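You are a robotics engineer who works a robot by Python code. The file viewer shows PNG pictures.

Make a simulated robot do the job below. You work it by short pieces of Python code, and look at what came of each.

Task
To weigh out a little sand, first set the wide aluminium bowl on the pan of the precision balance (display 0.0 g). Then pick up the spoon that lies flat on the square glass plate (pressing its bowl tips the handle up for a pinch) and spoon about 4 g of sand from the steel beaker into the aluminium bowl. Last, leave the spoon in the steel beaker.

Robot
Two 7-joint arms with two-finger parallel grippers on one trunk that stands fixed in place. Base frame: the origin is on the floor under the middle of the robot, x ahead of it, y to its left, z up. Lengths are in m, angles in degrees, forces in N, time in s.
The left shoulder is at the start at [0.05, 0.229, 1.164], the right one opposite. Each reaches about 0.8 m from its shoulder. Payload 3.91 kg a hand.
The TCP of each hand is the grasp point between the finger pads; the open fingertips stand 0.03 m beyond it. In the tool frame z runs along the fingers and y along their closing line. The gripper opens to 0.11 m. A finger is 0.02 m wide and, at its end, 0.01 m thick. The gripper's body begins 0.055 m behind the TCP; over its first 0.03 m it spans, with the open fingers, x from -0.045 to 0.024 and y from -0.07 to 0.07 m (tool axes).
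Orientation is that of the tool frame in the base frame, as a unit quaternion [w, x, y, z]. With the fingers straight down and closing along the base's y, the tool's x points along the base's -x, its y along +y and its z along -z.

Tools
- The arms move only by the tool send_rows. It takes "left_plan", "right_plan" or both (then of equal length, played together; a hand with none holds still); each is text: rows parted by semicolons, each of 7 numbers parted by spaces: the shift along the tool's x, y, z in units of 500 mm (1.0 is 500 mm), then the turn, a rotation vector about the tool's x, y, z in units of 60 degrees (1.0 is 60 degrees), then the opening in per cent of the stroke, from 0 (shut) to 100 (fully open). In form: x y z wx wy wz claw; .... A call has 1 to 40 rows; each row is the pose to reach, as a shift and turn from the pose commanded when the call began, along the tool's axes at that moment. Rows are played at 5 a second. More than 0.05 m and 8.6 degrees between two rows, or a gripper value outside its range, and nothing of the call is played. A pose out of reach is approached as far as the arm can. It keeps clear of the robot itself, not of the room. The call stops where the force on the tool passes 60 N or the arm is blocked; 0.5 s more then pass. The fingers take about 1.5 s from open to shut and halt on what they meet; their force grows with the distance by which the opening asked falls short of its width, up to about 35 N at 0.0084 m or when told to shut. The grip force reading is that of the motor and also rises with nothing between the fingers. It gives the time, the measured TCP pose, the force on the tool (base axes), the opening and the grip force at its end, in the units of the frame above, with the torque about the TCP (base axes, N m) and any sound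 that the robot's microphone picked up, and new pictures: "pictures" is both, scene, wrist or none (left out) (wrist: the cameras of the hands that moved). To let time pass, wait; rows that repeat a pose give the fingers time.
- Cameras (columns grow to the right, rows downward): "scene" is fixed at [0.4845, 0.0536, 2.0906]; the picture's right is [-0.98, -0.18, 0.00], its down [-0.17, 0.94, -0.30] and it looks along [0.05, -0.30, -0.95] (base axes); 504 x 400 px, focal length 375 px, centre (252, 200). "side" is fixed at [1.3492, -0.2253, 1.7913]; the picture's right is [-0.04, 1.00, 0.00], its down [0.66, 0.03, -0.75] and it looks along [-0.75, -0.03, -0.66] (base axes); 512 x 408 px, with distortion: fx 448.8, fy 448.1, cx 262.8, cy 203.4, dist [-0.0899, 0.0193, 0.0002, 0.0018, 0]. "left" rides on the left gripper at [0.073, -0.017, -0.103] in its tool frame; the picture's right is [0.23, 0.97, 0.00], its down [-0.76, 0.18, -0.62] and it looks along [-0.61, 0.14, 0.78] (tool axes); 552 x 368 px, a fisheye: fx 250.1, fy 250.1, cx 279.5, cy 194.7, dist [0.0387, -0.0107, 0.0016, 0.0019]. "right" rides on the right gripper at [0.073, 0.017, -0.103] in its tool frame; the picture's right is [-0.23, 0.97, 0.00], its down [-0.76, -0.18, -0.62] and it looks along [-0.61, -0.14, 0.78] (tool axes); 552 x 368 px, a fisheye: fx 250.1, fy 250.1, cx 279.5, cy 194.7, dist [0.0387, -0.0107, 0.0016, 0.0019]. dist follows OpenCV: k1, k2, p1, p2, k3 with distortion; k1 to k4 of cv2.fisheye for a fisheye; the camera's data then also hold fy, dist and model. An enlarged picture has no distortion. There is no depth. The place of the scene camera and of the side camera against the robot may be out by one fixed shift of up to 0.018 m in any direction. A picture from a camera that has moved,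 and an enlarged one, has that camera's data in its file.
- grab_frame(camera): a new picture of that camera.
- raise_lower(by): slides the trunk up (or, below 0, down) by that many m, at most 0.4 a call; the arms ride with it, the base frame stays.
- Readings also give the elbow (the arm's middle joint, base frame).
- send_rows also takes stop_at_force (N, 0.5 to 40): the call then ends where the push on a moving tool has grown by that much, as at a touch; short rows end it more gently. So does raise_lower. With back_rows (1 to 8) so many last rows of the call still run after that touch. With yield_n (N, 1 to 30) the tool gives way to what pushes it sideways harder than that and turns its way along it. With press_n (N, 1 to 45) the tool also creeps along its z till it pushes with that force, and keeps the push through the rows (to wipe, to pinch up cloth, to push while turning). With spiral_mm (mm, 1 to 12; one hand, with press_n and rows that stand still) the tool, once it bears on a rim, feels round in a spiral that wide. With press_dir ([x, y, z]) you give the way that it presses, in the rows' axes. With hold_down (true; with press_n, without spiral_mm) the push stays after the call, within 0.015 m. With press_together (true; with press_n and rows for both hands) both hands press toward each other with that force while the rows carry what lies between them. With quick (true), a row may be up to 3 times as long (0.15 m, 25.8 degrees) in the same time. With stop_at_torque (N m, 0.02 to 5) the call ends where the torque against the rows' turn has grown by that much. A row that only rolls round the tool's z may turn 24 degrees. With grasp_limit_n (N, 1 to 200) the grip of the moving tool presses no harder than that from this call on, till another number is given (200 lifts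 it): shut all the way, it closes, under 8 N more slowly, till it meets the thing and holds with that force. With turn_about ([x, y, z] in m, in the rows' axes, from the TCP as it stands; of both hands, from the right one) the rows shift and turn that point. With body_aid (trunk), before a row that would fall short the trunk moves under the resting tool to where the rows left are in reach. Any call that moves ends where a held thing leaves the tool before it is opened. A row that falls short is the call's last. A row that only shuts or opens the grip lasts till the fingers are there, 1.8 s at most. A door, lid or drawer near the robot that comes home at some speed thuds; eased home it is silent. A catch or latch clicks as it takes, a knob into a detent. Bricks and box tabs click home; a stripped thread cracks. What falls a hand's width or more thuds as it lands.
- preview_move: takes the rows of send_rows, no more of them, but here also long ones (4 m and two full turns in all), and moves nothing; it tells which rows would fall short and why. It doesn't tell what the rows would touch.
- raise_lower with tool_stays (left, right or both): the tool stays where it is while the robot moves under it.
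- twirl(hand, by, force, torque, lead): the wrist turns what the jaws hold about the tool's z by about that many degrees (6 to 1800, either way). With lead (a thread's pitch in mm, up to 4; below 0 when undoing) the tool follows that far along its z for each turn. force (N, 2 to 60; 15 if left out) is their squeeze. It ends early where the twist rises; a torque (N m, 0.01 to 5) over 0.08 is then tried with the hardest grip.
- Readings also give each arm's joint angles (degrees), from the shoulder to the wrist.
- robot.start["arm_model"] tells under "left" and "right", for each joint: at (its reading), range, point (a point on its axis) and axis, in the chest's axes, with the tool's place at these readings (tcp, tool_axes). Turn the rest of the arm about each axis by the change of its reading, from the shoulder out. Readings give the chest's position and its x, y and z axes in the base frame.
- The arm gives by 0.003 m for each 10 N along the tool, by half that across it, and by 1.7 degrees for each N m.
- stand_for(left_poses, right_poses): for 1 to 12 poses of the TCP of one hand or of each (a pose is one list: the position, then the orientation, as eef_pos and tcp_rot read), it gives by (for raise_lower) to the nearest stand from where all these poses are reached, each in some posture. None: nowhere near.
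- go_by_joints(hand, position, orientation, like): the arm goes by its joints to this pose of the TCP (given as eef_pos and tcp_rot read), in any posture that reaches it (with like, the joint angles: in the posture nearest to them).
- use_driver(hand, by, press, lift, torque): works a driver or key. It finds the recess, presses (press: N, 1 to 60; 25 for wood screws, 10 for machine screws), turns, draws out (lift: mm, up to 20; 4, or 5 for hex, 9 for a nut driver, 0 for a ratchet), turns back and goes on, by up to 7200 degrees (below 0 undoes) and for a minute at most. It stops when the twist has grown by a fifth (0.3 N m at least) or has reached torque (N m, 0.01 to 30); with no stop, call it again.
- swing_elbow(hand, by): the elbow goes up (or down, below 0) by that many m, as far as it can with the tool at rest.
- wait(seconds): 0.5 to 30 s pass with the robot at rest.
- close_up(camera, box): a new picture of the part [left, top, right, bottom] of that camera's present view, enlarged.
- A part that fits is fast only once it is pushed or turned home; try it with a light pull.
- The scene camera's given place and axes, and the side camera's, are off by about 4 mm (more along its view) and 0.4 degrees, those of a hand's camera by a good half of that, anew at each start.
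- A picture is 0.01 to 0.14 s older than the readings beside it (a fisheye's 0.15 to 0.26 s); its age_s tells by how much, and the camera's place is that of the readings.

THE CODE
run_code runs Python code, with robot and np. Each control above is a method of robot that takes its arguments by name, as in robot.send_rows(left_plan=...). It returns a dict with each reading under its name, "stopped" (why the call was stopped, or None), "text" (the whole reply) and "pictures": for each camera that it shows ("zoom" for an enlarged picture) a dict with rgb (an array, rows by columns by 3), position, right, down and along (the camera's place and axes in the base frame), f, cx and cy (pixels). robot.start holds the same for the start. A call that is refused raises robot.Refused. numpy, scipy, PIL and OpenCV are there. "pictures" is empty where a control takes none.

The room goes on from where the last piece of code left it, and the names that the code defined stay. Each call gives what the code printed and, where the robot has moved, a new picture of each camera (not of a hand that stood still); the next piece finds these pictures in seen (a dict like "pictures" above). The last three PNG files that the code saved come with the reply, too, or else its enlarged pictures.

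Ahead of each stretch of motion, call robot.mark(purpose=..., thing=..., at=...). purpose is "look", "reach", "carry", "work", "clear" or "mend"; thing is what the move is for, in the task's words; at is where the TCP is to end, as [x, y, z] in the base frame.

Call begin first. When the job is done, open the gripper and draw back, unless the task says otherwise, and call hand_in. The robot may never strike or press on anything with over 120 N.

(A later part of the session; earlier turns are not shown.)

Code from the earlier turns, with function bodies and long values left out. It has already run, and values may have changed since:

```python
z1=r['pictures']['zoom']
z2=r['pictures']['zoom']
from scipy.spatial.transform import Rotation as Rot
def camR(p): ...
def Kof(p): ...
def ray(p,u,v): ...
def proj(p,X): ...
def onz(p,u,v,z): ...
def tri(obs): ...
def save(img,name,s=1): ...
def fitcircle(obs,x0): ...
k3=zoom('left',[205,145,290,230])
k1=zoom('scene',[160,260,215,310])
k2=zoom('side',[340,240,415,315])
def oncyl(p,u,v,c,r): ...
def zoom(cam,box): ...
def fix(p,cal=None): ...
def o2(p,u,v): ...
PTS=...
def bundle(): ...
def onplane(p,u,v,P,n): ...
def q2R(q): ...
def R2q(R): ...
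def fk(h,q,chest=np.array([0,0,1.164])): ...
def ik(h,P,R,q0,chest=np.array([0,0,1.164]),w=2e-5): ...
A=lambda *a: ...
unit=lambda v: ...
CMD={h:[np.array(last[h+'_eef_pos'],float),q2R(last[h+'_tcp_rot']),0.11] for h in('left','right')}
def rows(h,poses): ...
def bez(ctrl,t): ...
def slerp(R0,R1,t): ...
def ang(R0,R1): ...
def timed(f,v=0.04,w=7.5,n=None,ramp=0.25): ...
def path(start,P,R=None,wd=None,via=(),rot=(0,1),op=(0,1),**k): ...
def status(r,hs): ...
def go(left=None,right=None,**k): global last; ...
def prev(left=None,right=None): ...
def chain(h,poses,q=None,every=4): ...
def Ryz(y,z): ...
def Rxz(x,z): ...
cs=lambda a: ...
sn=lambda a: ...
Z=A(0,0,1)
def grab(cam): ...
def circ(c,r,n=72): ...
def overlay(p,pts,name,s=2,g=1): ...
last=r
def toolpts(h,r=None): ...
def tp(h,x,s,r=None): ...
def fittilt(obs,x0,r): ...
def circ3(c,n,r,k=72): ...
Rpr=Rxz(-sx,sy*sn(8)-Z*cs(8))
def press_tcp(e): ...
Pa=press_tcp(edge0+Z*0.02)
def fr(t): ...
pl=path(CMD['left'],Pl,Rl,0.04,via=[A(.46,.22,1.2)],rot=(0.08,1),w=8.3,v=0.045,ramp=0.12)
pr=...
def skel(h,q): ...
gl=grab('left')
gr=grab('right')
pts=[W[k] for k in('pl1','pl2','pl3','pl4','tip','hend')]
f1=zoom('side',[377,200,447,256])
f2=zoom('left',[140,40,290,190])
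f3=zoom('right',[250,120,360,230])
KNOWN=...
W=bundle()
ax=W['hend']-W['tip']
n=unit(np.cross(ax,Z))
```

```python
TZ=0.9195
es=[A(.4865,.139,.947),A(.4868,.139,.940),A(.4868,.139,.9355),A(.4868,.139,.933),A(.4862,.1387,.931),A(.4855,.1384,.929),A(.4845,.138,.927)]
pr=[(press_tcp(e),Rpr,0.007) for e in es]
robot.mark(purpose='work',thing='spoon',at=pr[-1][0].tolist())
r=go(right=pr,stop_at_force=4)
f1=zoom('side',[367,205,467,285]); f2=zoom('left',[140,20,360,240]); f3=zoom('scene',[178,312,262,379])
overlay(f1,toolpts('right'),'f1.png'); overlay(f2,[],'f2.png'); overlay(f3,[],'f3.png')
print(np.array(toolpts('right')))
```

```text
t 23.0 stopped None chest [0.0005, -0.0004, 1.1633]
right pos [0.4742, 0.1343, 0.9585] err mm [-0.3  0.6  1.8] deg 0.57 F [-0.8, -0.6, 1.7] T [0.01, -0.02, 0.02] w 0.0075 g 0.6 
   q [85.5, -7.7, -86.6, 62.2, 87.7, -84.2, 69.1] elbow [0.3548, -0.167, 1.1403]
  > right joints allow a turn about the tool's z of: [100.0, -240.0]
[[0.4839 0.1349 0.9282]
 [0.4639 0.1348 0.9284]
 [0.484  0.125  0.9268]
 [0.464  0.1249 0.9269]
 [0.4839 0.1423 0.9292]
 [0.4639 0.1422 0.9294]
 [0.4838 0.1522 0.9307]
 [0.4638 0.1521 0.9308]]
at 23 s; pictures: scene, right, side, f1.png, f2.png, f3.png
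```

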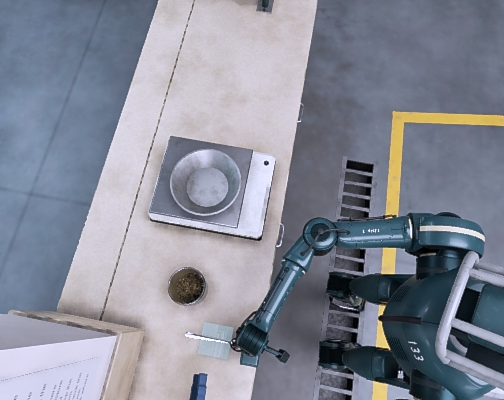

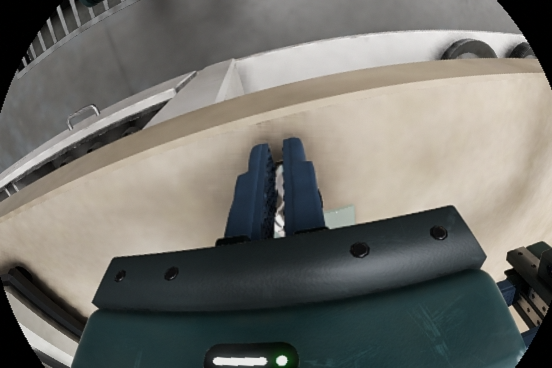

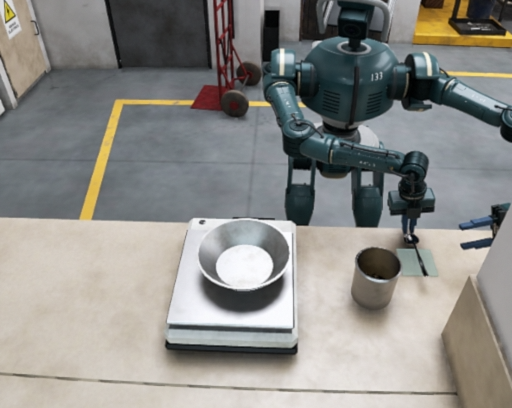

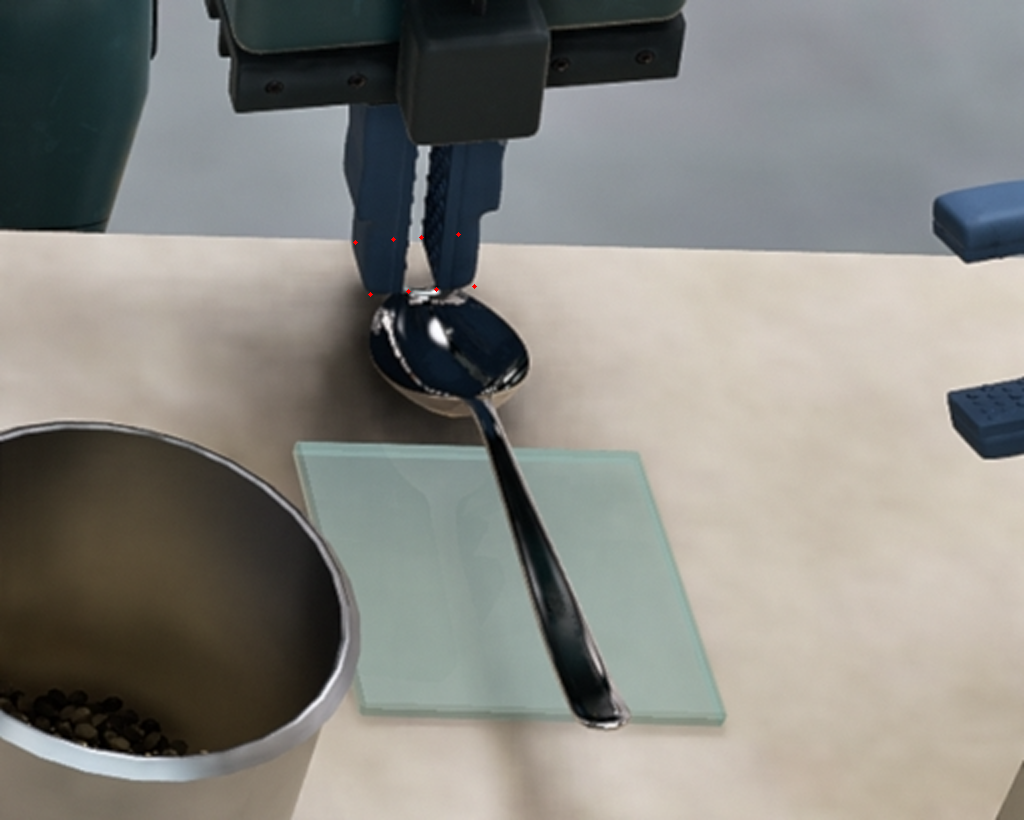

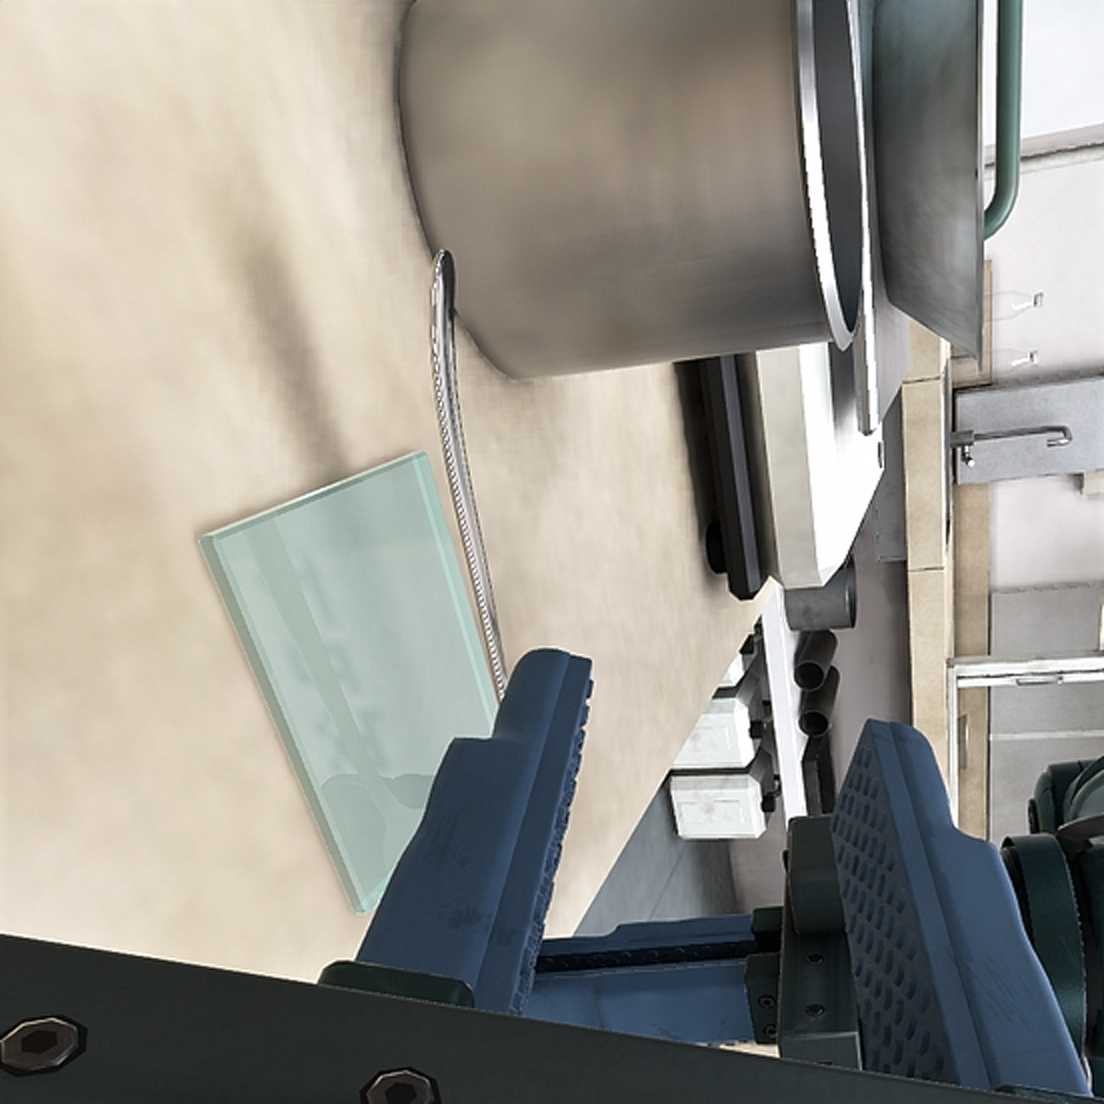

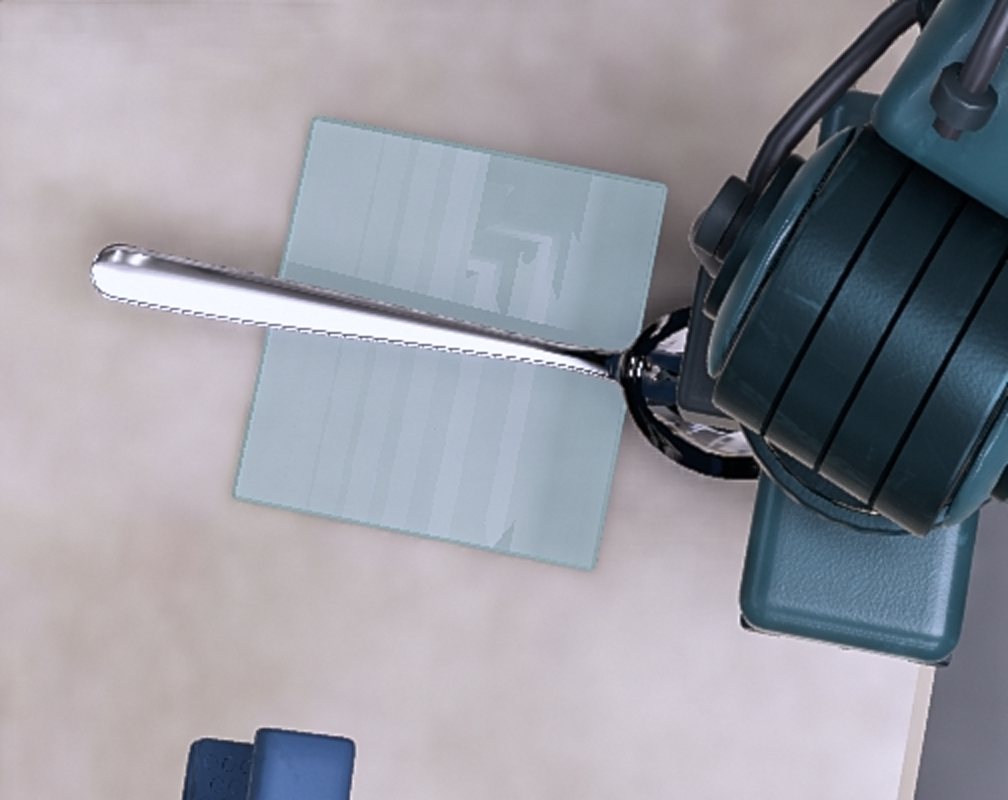

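```python
def T2(*obs): return tri([(fix(p),u/2-.25,v/2-.25) for p,u,v in obs])
print(T2((f1,605,726),(f2,443,250),(f3,90,267))); print(T2((f1,477,397),(f3,622,368)))
```

```text
(array([0.6647, 0.1374, 0.9655]), [0.8, 0.1, 0.8])
(array([0.5373, 0.1386, 0.9433]), [0.1, 0.1])
at 23 s; pictures: none, as the robot has not moved
```

```python
es=[A(.4843,.1379,.9261),A(.4841,.1378,.9252),A(.4839,.1377,.9243),A(.4837,.1376,.9235)]
pr=[(press_tcp(e),Rpr,0.007) for e in es]
robot.mark(purpose='work',thing='spoon',at=pr[-1][0].tolist())
r=go(right=pr,stop_at_force=4)
f1=zoom('side',[367,205,467,285]); f2=zoom('left',[140,20,360,240]); f3=zoom('scene',[178,312,262,379])
overlay(f1,toolpts('right'),'f1.png'); overlay(f2,[],'f2.png'); overlay(f3,[],'f3.png')
print(np.array(toolpts('right')))
```

```text
t 24.1 stopped None chest [0.0002, -0.0004, 1.1633]
right pos [0.4722, 0.1332, 0.9563] err mm [-1.5 -0.1  3.1] deg 0.51 F [-0.9, 0.8, 3.1] T [0.06, -0.03, 0.01] w 0.0074 g 0.6 
   q [85.3, -7.4, -86.7, 62.9, 87.4, -83.9, 69.4] elbow [0.3573, -0.1706, 1.1381]
  > right joints allow a turn about the tool's z of: [100.0, -240.0]
[[0.482  0.1339 0.926 ]
 [0.462  0.1338 0.9262]
 [0.482  0.124  0.9246]
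 [0.462  0.1239 0.9247]
 [0.4819 0.1413 0.9271]
 [0.4619 0.1411 0.9272]
 [0.4818 0.1512 0.9285]
 [0.4618 0.151  0.9287]]
at 24 s; pictures: scene, side, f1.png, f2.png, f3.png
```

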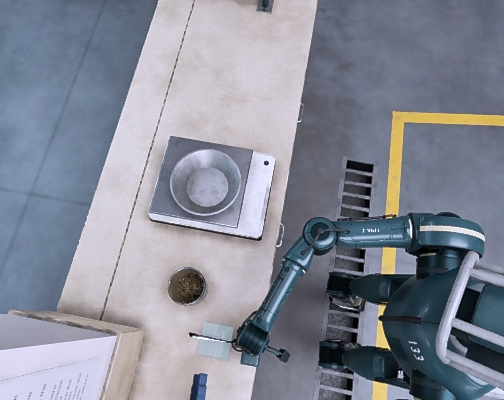

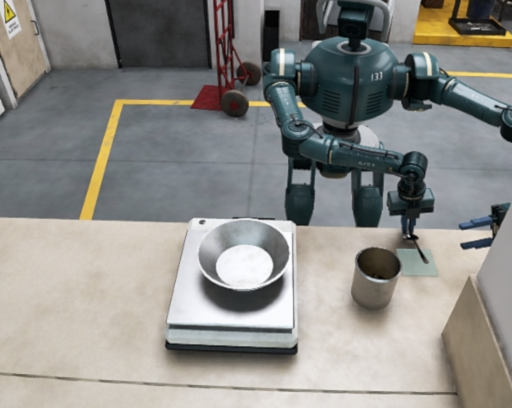

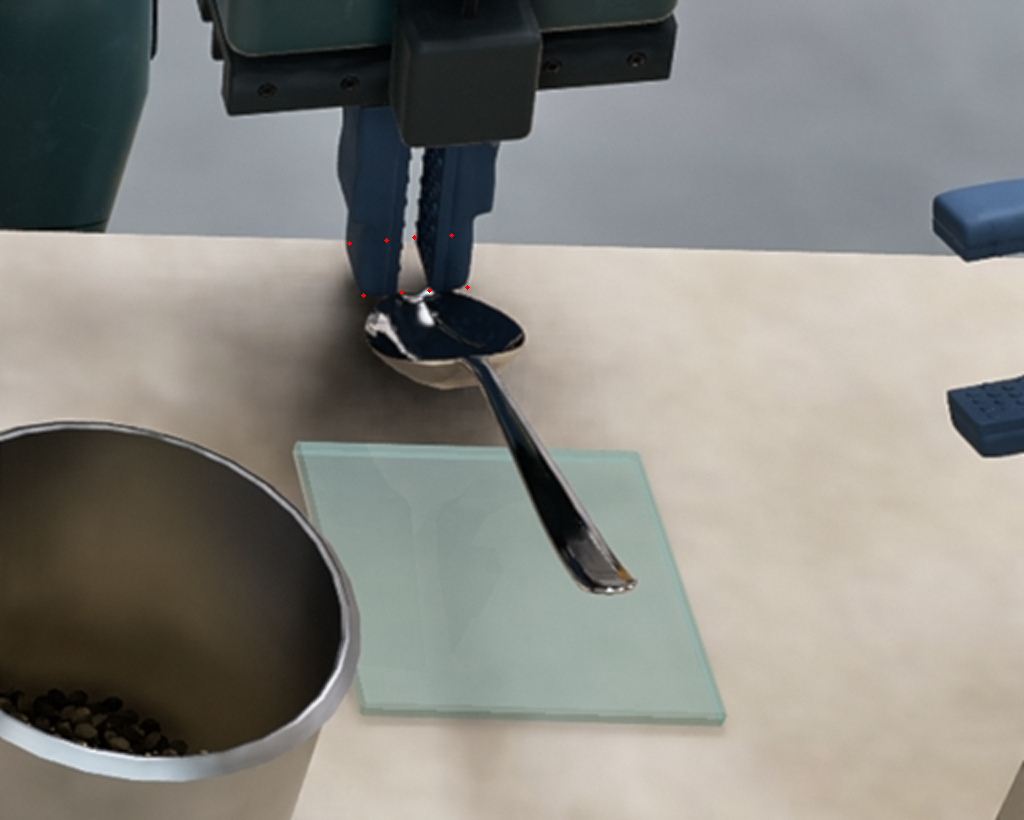

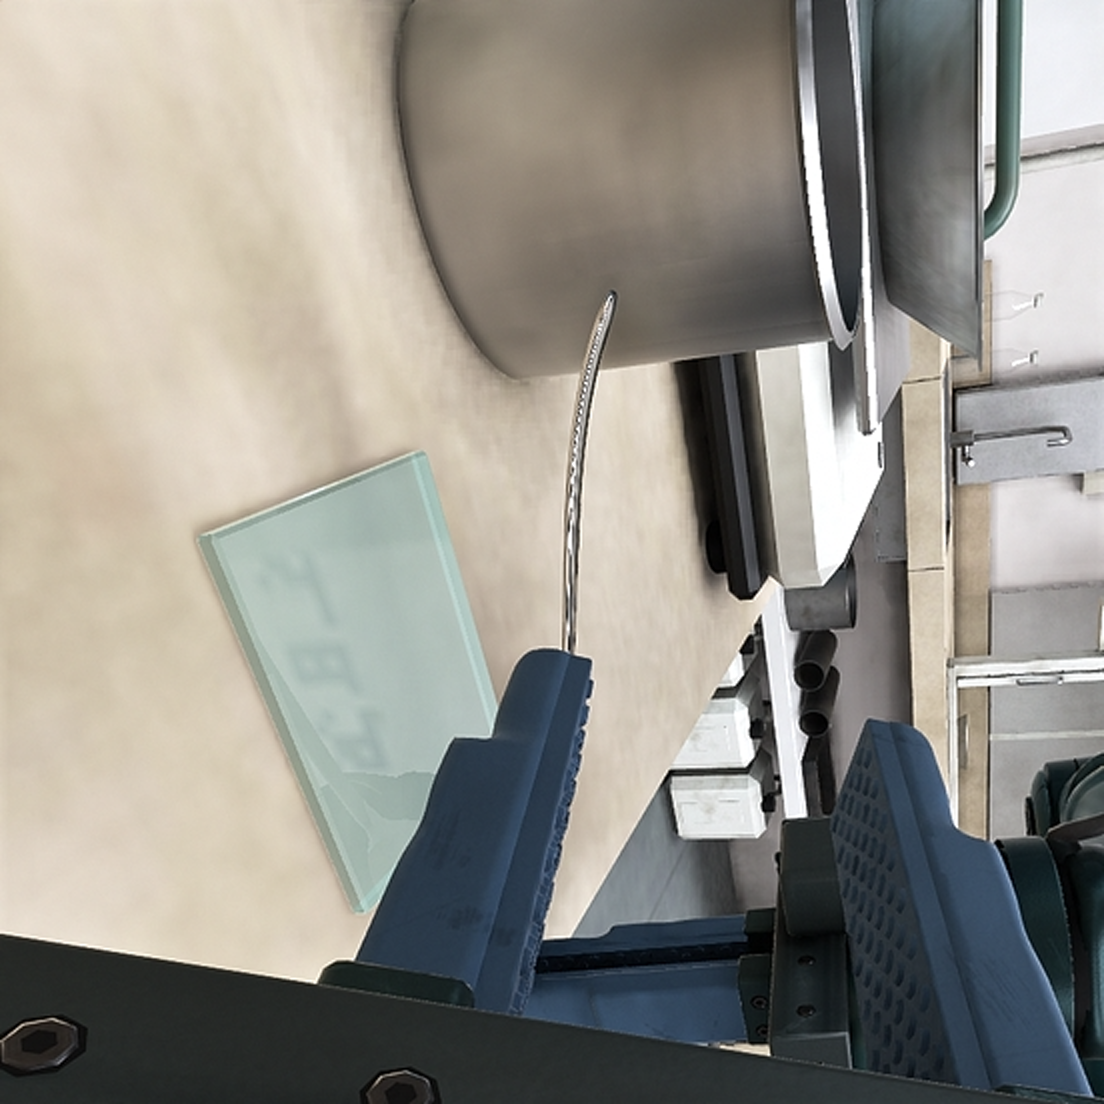

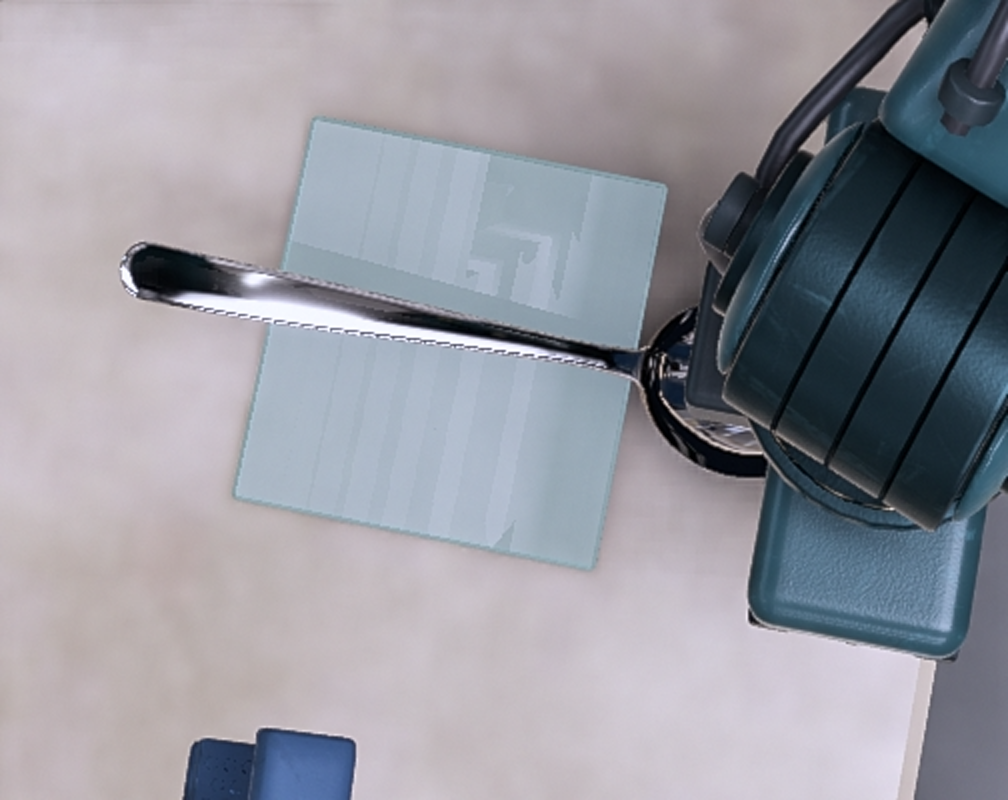

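```python
He,e=T2((f1,610,592),(f2,613,290),(f3,120,267)); print(He,e)
Nk,e=T2((f1,470,359),(f3,641,365)); print(Nk,e)
nh=unit(np.cross(He-Nk,Z)); prof=[]
for u,v in [(613,290),(600,330),(589,375),(580,420),(574,470),(570,530),(569,590),(568,645)]:
    X=onplane(fix(f2),u/2-.25,v/2-.25,He,nh); prof.append(X)
    print(X,round(np.linalg.norm(X-He),4), np.degrees(np.arctan2(*(prof[-2]-X)[[2,0]])) if len(prof)>1 else '')
f4=zoom('left',[190,55,290,155]); overlay(f4,prof,'f4.png')
```

```text
[0.6528 0.1337 0.9986] [1.2, 0.5, 1.0]
[0.5325 0.1362 0.9523] [0.2, 0.2]
[0.6533 0.1337 0.9984] 0.0006 
[0.6468 0.1338 0.9942] 0.0074 33.136986610194995
[0.6391 0.134  0.99  ] 0.0161 28.390516257093893
[0.6309 0.1341 0.986 ] 0.0252 25.700280401003585
[0.6212 0.1344 0.9824] 0.0355 20.7675064770637
[0.6087 0.1346 0.9784] 0.0485 17.44386770938715
[0.5953 0.1349 0.975 ] 0.0622 14.360875729314941
[0.5821 0.1352 0.9716] 0.0757 14.451953100924943
at 24 s; pictures: f4.png
```

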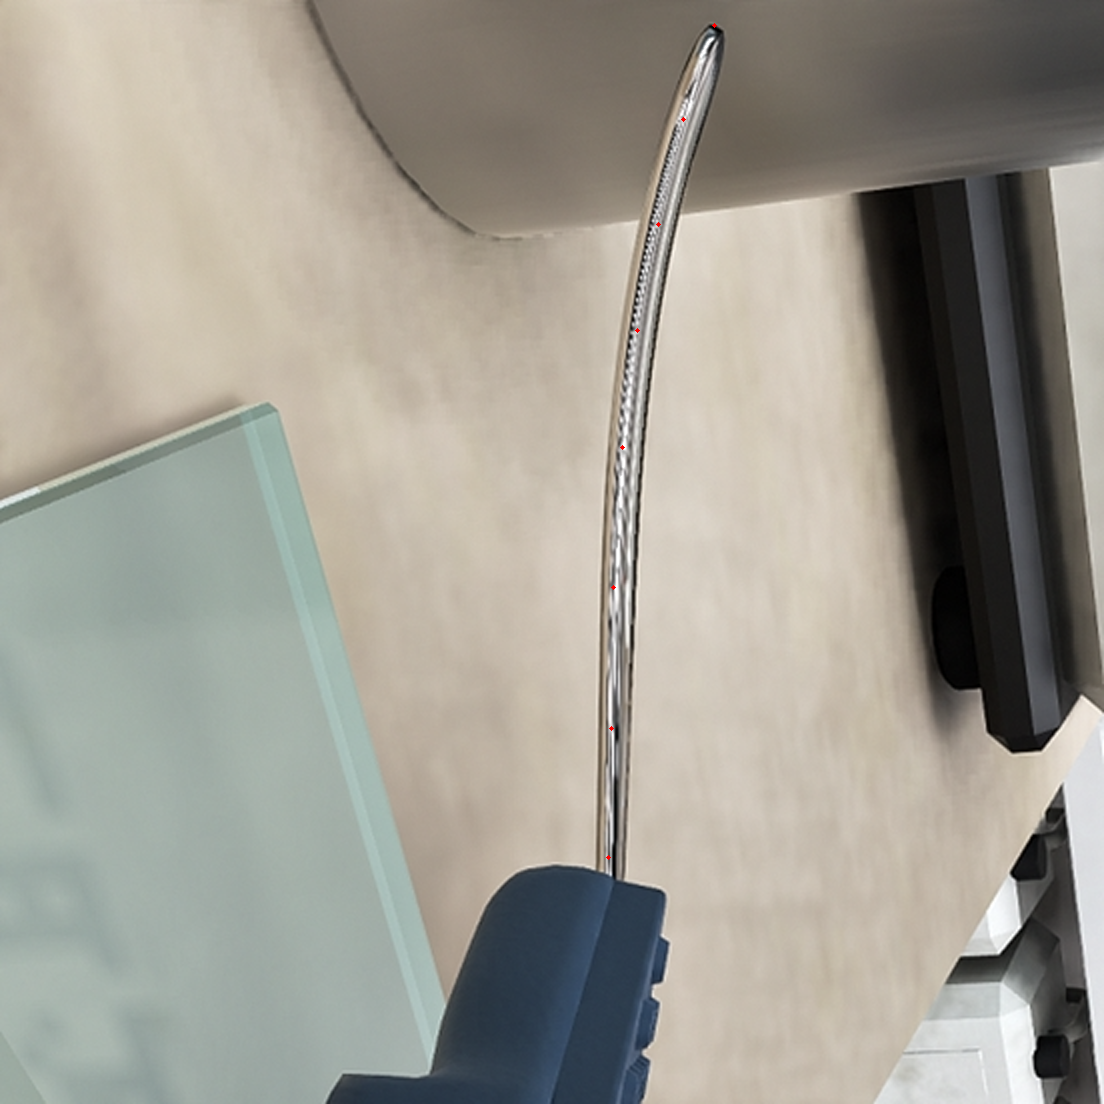

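```python
hx=unit(np.r_[(He-Nk)[:2],0]); hy=np.cross(Z,hx); hd=hx*cs(27)+Z*sn(27); hn=-hx*sn(27)+Z*cs(27)
Rg=Rxz(hd,-hy*cs(13)-hn*sn(13)); G=A(0.638,0.134,0.9897); Pg=G-Rg[:,2]*0.018-Z*0.001
pl=path(CMD['left'],Pg,Rg,0.026,via=[Pg-Rg[:,2]*0.07,Pg-Rg[:,2]*0.04],rot=(0,.6),v=0.022,ramp=0.35)
for P,R,w in pl: print(R.T@(G-P))
prev(left=pl)
robot.mark(purpose='reach',thing='spoon',at=Pg.tolist())
r=go(left=pl)
f1=zoom('side',[367,190,487,286]); f2=zoom('left',[190,70,370,250]); f3=zoom('scene',[165,305,275,395])
for k,p in dict(f1=f1,f2=f2,f3=f3).items(): overlay(p,toolpts('left')+[G,He],k+'.png',g=.8)
print(q2R(last['left_tcp_rot']).T@(G-np.array(last['left_eef_pos'])))
```

```text
[ 0.0248 -0.0299  0.1246]
[ 0.0203 -0.0247  0.1176]
[ 0.0135 -0.0166  0.105 ]
[ 0.0068 -0.0081  0.0875]
[ 0.0027 -0.0025  0.068 ]
[0.0009 0.0002 0.0475]
[0.0005 0.0008 0.031 ]
[0.0005 0.0009 0.0211]
[0.0005 0.0009 0.0178]
[9] every row is in reach
t 26.5 stopped None chest [0.0003, -0.0003, 1.1633]
left pos [0.6356, 0.1506, 0.9937] err mm [-0.9 -1.   1.4] deg 0.11 F [0.0, -0.3, -0.6] T [0.0, -0.02, 0.0] w 0.0266 g 0.0 
   q [82.8, 26.1, -110.4, 34.0, 8.5, 76.0, -43.9] elbow [0.3322, 0.3496, 1.1201]
  > left joints allow a turn about the tool's z of: [130.0, -220.0]
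[ 0.0007 -0.001   0.0172]
at 26 s; pictures: scene, left, side, f1.png, f2.png, f3.png
```

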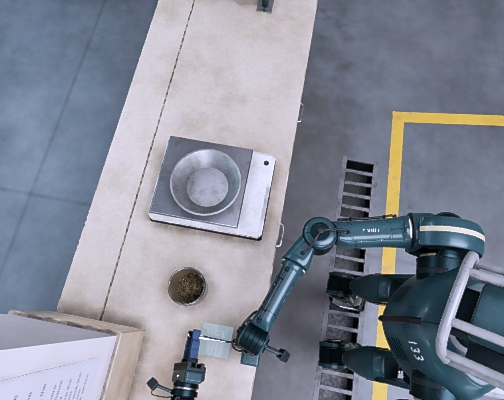

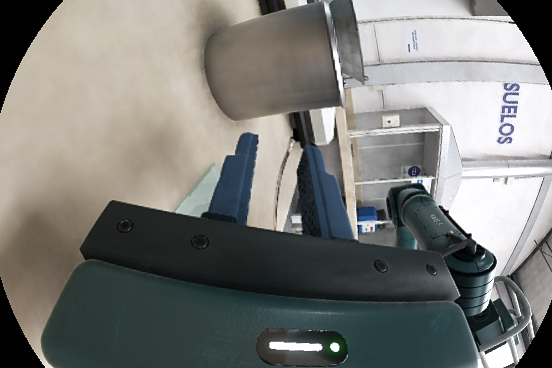

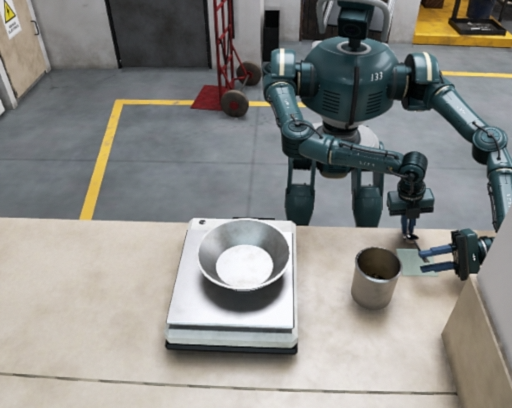

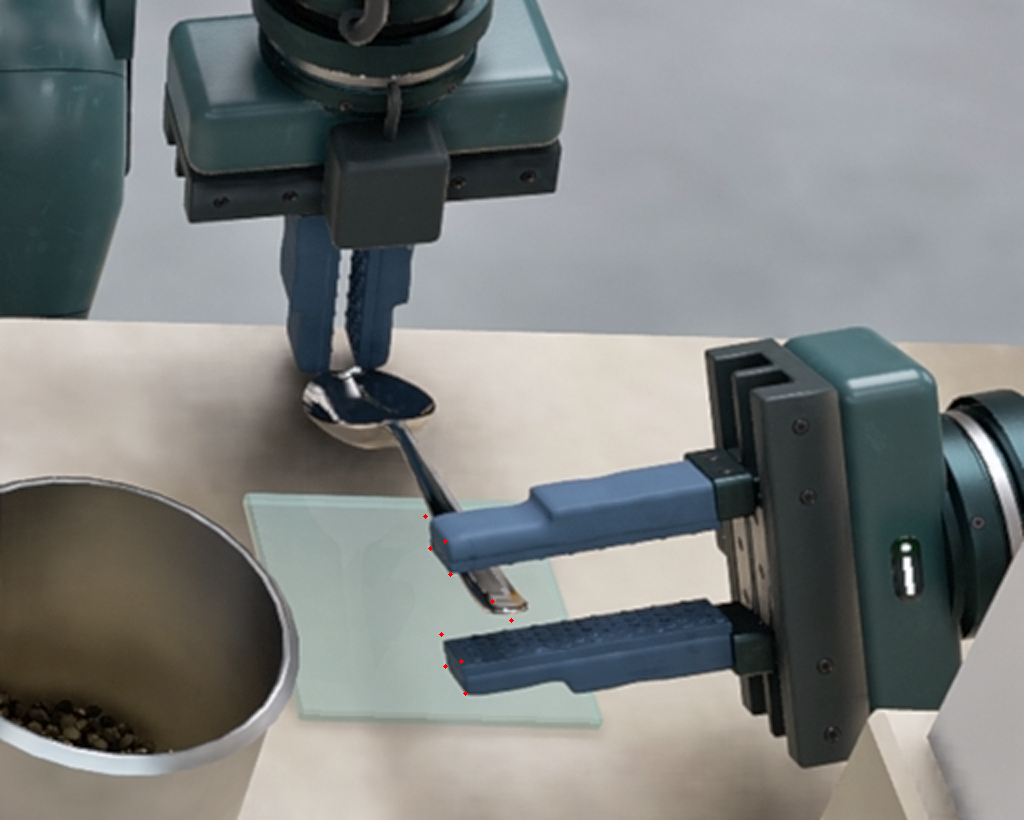

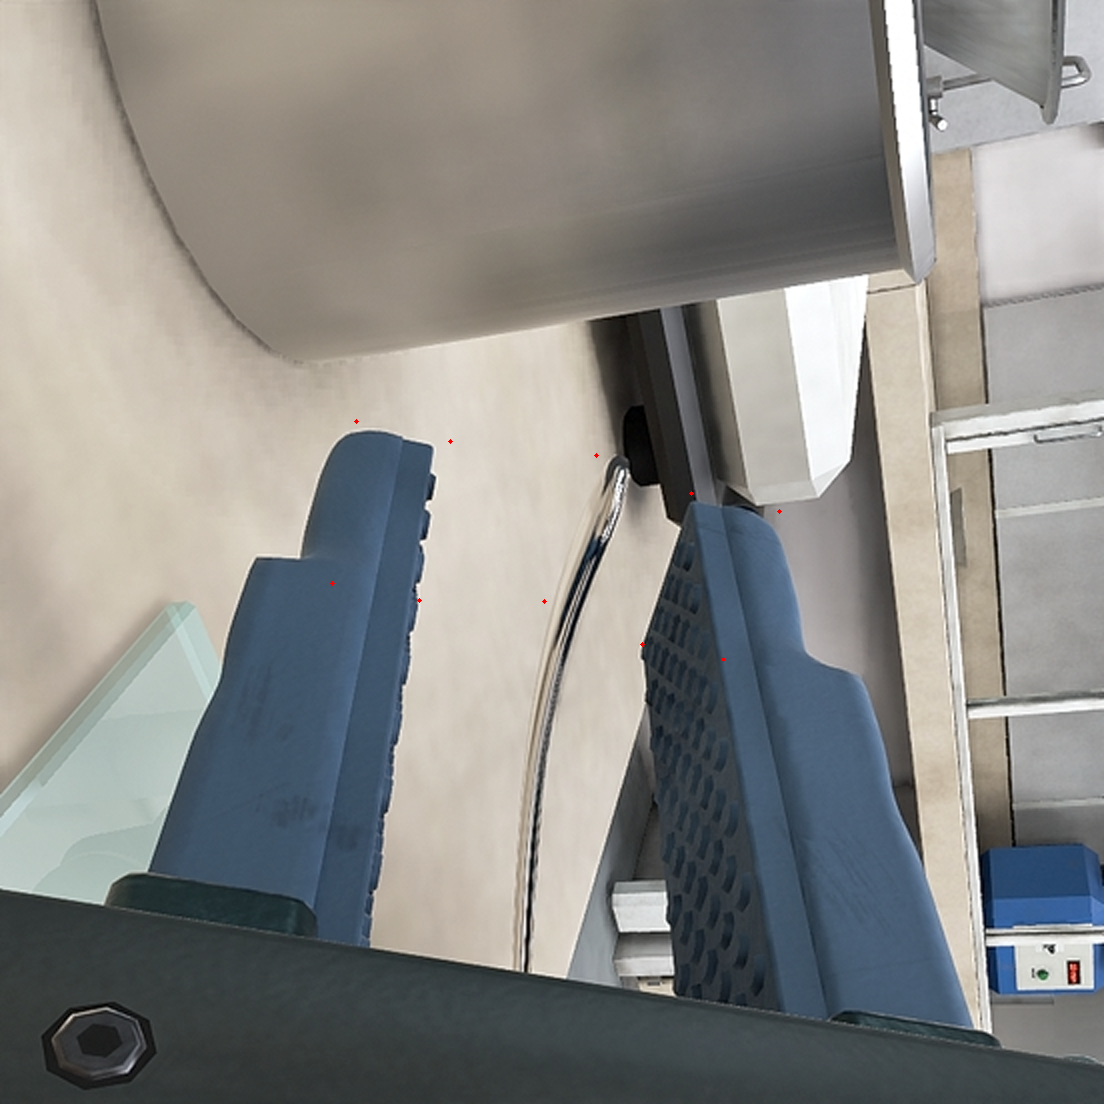

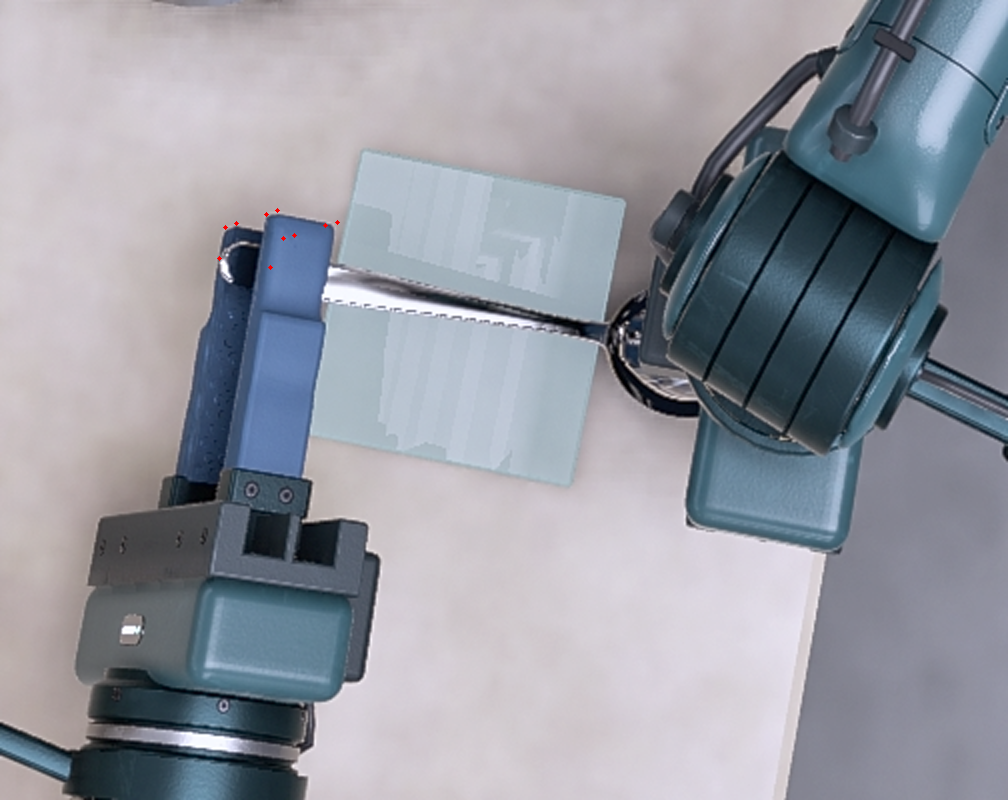

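```python
Pg2=Pg+Rg[:,1]*0.002+Rg[:,2]*0.002
robot.mark(purpose='reach',thing='spoon',at=Pg2.tolist())
r=go(left=[(Pg2,Rg,0.016),(Pg2,Rg,0.0),(Pg2,Rg,0.0)])
status(r,['right'])
f1=zoom('side',[367,190,487,286]); f2=zoom('left',[190,70,370,250]); f3=zoom('scene',[165,305,275,395])
for k,p in dict(f1=f1,f2=f2,f3=f3).items(): overlay(p,[],k+'.png',g=.8)
```

```text
t 27.3 stopped None chest [0.0003, -0.0004, 1.1633]
left pos [0.6352, 0.148, 0.9947] err mm [-0.6 -1.2  1.1] deg 0.22 F [-0.2, -0.1, -0.5] T [0.03, -0.06, -0.01] w 0.0016 g 35.0 
   q [83.0, 26.2, -110.3, 34.4, 8.5, 75.6, -43.9] elbow [0.3322, 0.3477, 1.123]
  > left joints allow a turn about the tool's z of: [130.0, -220.0]
t 27.3 stopped None chest [0.0003, -0.0004, 1.1633]
right pos [0.4723, 0.1329, 0.9563] err mm [-1.4 -0.4  3.1] deg 0.51 F [0.5, -0.1, 3.2] T [0.03, -0.03, -0.01] w 0.0074 g 0.7 
   q [85.3, -7.3, -86.6, 63.0, 87.4, -83.9, 69.4] elbow [0.3536, -0.1697, 1.139]
  > left joints allow a turn about the tool's z of: [130.0, -220.0]
at 27 s; pictures: scene, left, side, f1.png, f2.png, f3.png
```

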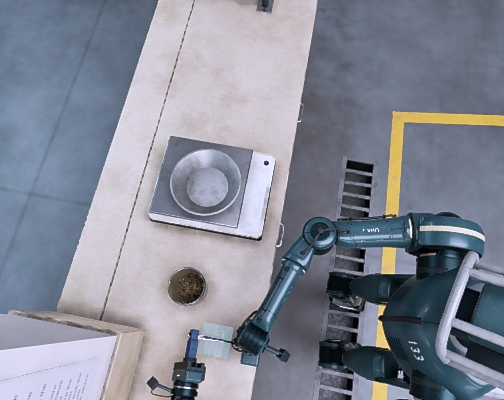

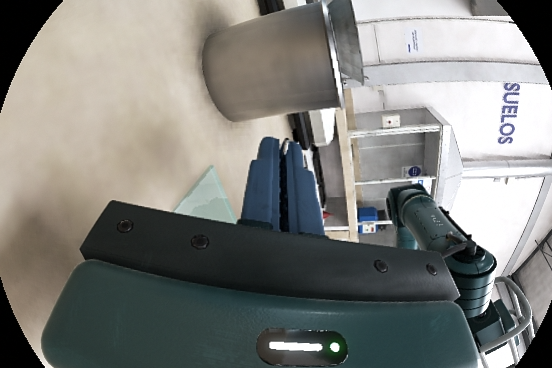

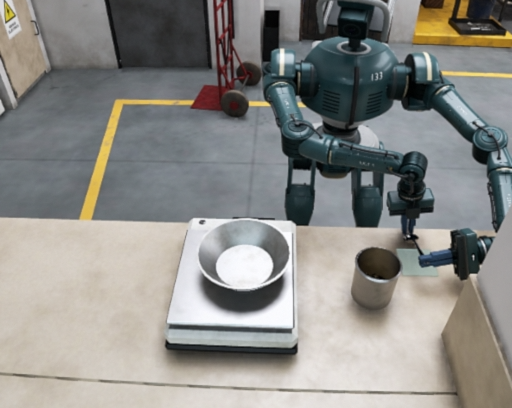

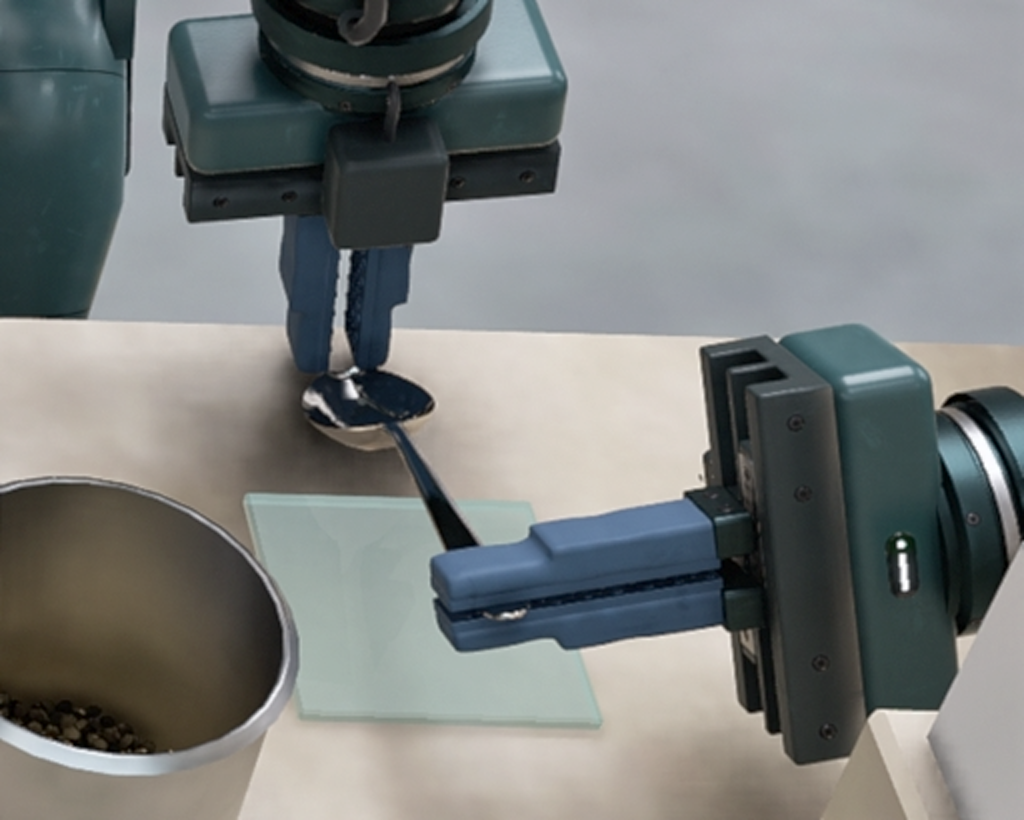

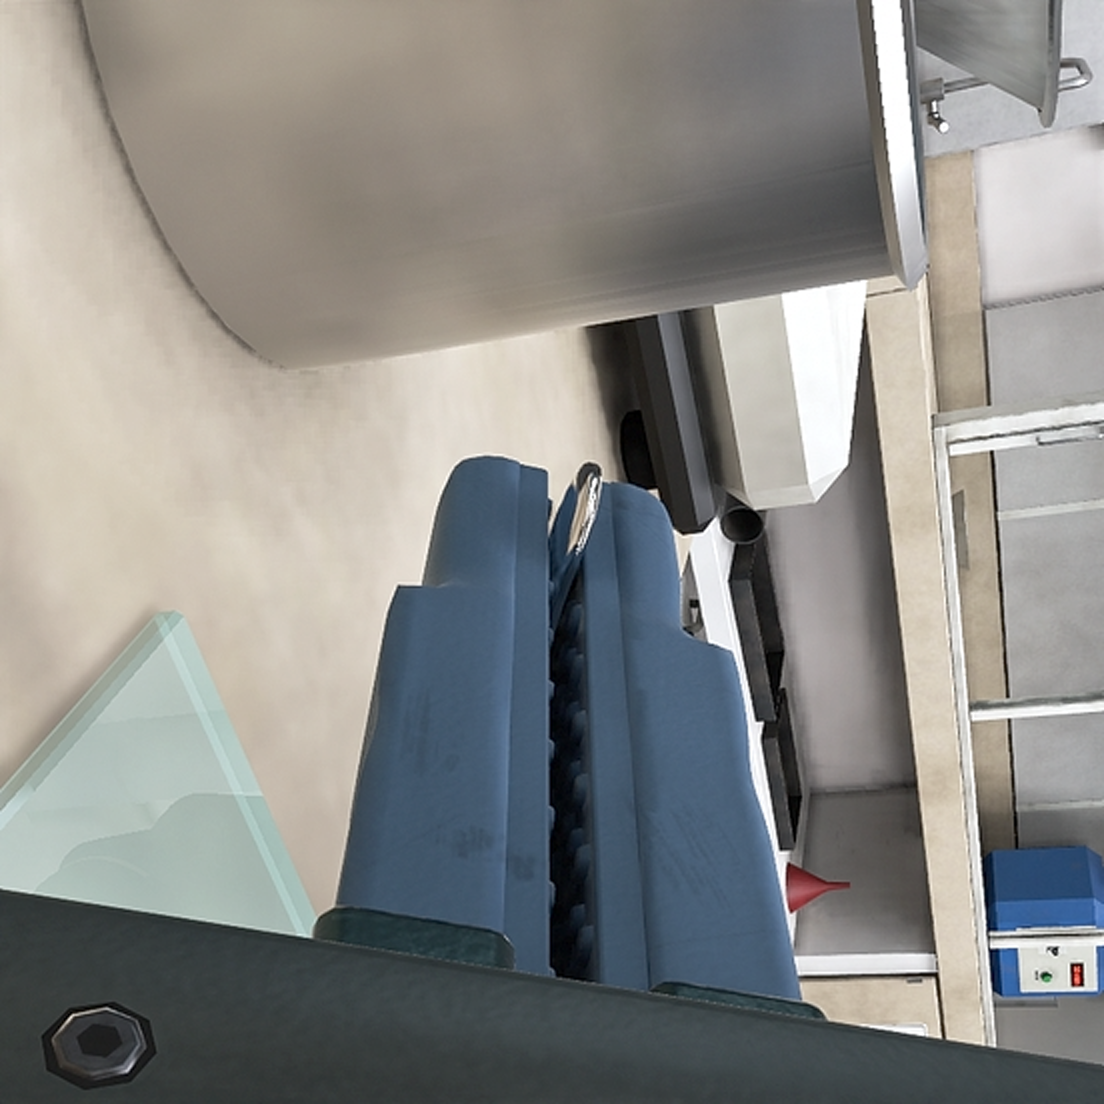

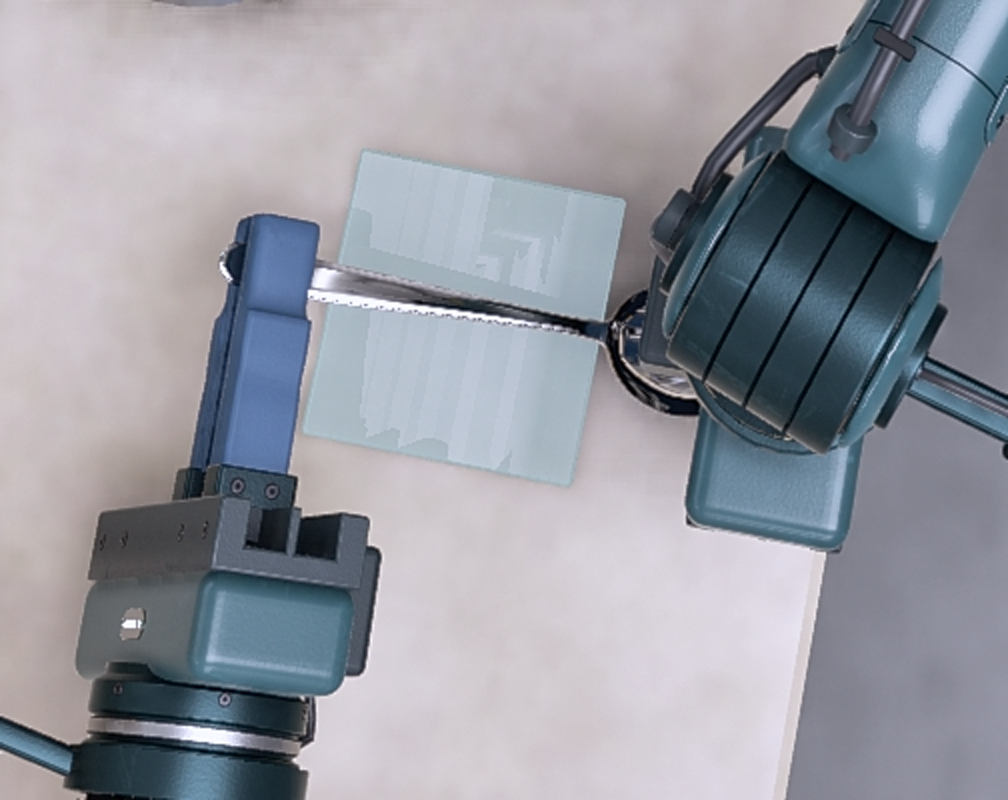

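```python
BK=A(0.6815,0.010,TZ)
tipT=Rg.T@(A(0.4785,0.138,0.9245)-np.array(last['left_eef_pos'])); print(tipT)
def Rsp(pit,yaw=-15,roll=0):
    d=A(cs(yaw),sn(yaw),0); s=np.cross(d,Z)
    return Rxz(-s*cs(pit)+Z*sn(pit),d)@Rot.from_euler('x',roll,degrees=True).as_matrix()
def tippath(start,T,R,via=(),rot=(0,1),**k):
    P0,R0,w=start; T0=P0+R0@tipT
    def f(t):
        Ri=slerp(R0,R,float(np.clip((t-rot[0])/(rot[1]-rot[0]),0,1))); return bez([T0,*via,T],t)-Ri@tipT,Ri,w
    return timed(f,**k)
Rv=Rxz(A(-cs(30),0,-sn(30)),A(sn(30),0,-cs(30))); Pv=A(0.37,-0.38,1.17)
P0=CMD['right'][0]
pr=path(CMD['right'],Pv,Rv,via=[P0+A(-.01,0,.09),A(.43,-.05,1.14)],rot=(0.15,1),v=0.045)
d15=A(cs(-15),sn(-15),0); s15=np.cross(d15,Z)
T1=BK-s15*0.015+Z*0.125
pl=[tuple(CMD['left'])]*7+tippath(CMD['left'],T1,Rsp(62),via=[A(.49,.13,1.05),A(.64,.04,1.12)],rot=(0.06,1),v=0.04,w=7)
pr+= [pr[-1]]*(len(pl)-len(pr))
prev(left=pl,right=pr)
for a,b in zip(pl,pr): print(a[0],a[0]+a[1]@tipT,b[0])
```

```text
[-0.1713  0.0112  0.011 ]
[23, 23] every row is in reach
[0.6358 0.1492 0.9936] [0.4791 0.1392 0.9234] [0.4732 0.1331 0.9582]
[0.6358 0.1492 0.9936] [0.4791 0.1392 0.9234] [0.4712 0.1305 0.9726]
[0.6358 0.1492 0.9936] [0.4791 0.1392 0.9234] [0.4675 0.1206 0.9947]
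[0.6358 0.1492 0.9936] [0.4791 0.1392 0.9234] [0.4617 0.0993 1.0211]
[0.6358 0.1492 0.9936] [0.4791 0.1392 0.9234] [0.4542 0.0665 1.0478]
[0.6358 0.1492 0.9936] [0.4791 0.1392 0.9234] [0.4464 0.0292 1.0701]
[0.6358 0.1492 0.9936] [0.4791 0.1392 0.9234] [ 0.4386 -0.0101  1.0887]
[0.6363 0.1488 0.9984] [0.4796 0.1388 0.9282] [ 0.4307 -0.0507  1.1045]
[0.6385 0.1472 1.0123] [0.4818 0.1372 0.9421] [ 0.4229 -0.092   1.118 ]
[0.6406 0.1511 1.0351] [0.4866 0.134  0.9605] [ 0.4151 -0.1339  1.1296]
[0.6445 0.1564 1.0665] [0.4963 0.1278 0.9841] [ 0.4072 -0.1762  1.1396]
[0.6511 0.1597 1.0993] [0.511  0.1187 1.0084] [ 0.3994 -0.2188  1.1482]
[0.6592 0.1602 1.1287] [0.5289 0.1079 1.0294] [ 0.3915 -0.2617  1.1555]
[0.6681 0.1583 1.1542] [0.549  0.096  1.0469] [ 0.3839 -0.3035  1.1615]
[0.6772 0.1545 1.1753] [0.5707 0.0834 1.0605] [ 0.3778 -0.337   1.1656]
[0.6857 0.1491 1.1918] [0.593  0.0708 1.0699] [ 0.3735 -0.3609  1.1682]
[0.693  0.1426 1.2032] [0.6151 0.0586 1.0749] [ 0.3709 -0.3753  1.1696]
[0.6985 0.1354 1.2091] [0.6363 0.0473 1.0752] [ 0.37 -0.38  1.17]
[0.7016 0.128  1.2092] [0.6556 0.0375 1.0703] [ 0.37 -0.38  1.17]
[0.7018 0.1217 1.2042] [0.6703 0.0306 1.0618] [ 0.37 -0.38  1.17]
[0.7004 0.1176 1.1976] [0.6793 0.0268 1.0531] [ 0.37 -0.38  1.17]
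[0.6988 0.1153 1.1924] [0.684  0.025  1.0468] [ 0.37 -0.38  1.17]
[0.6981 0.1146 1.1904] [0.6854 0.0245 1.0445] [ 0.37 -0.38  1.17]
at 27 s; pictures: scene, side
```

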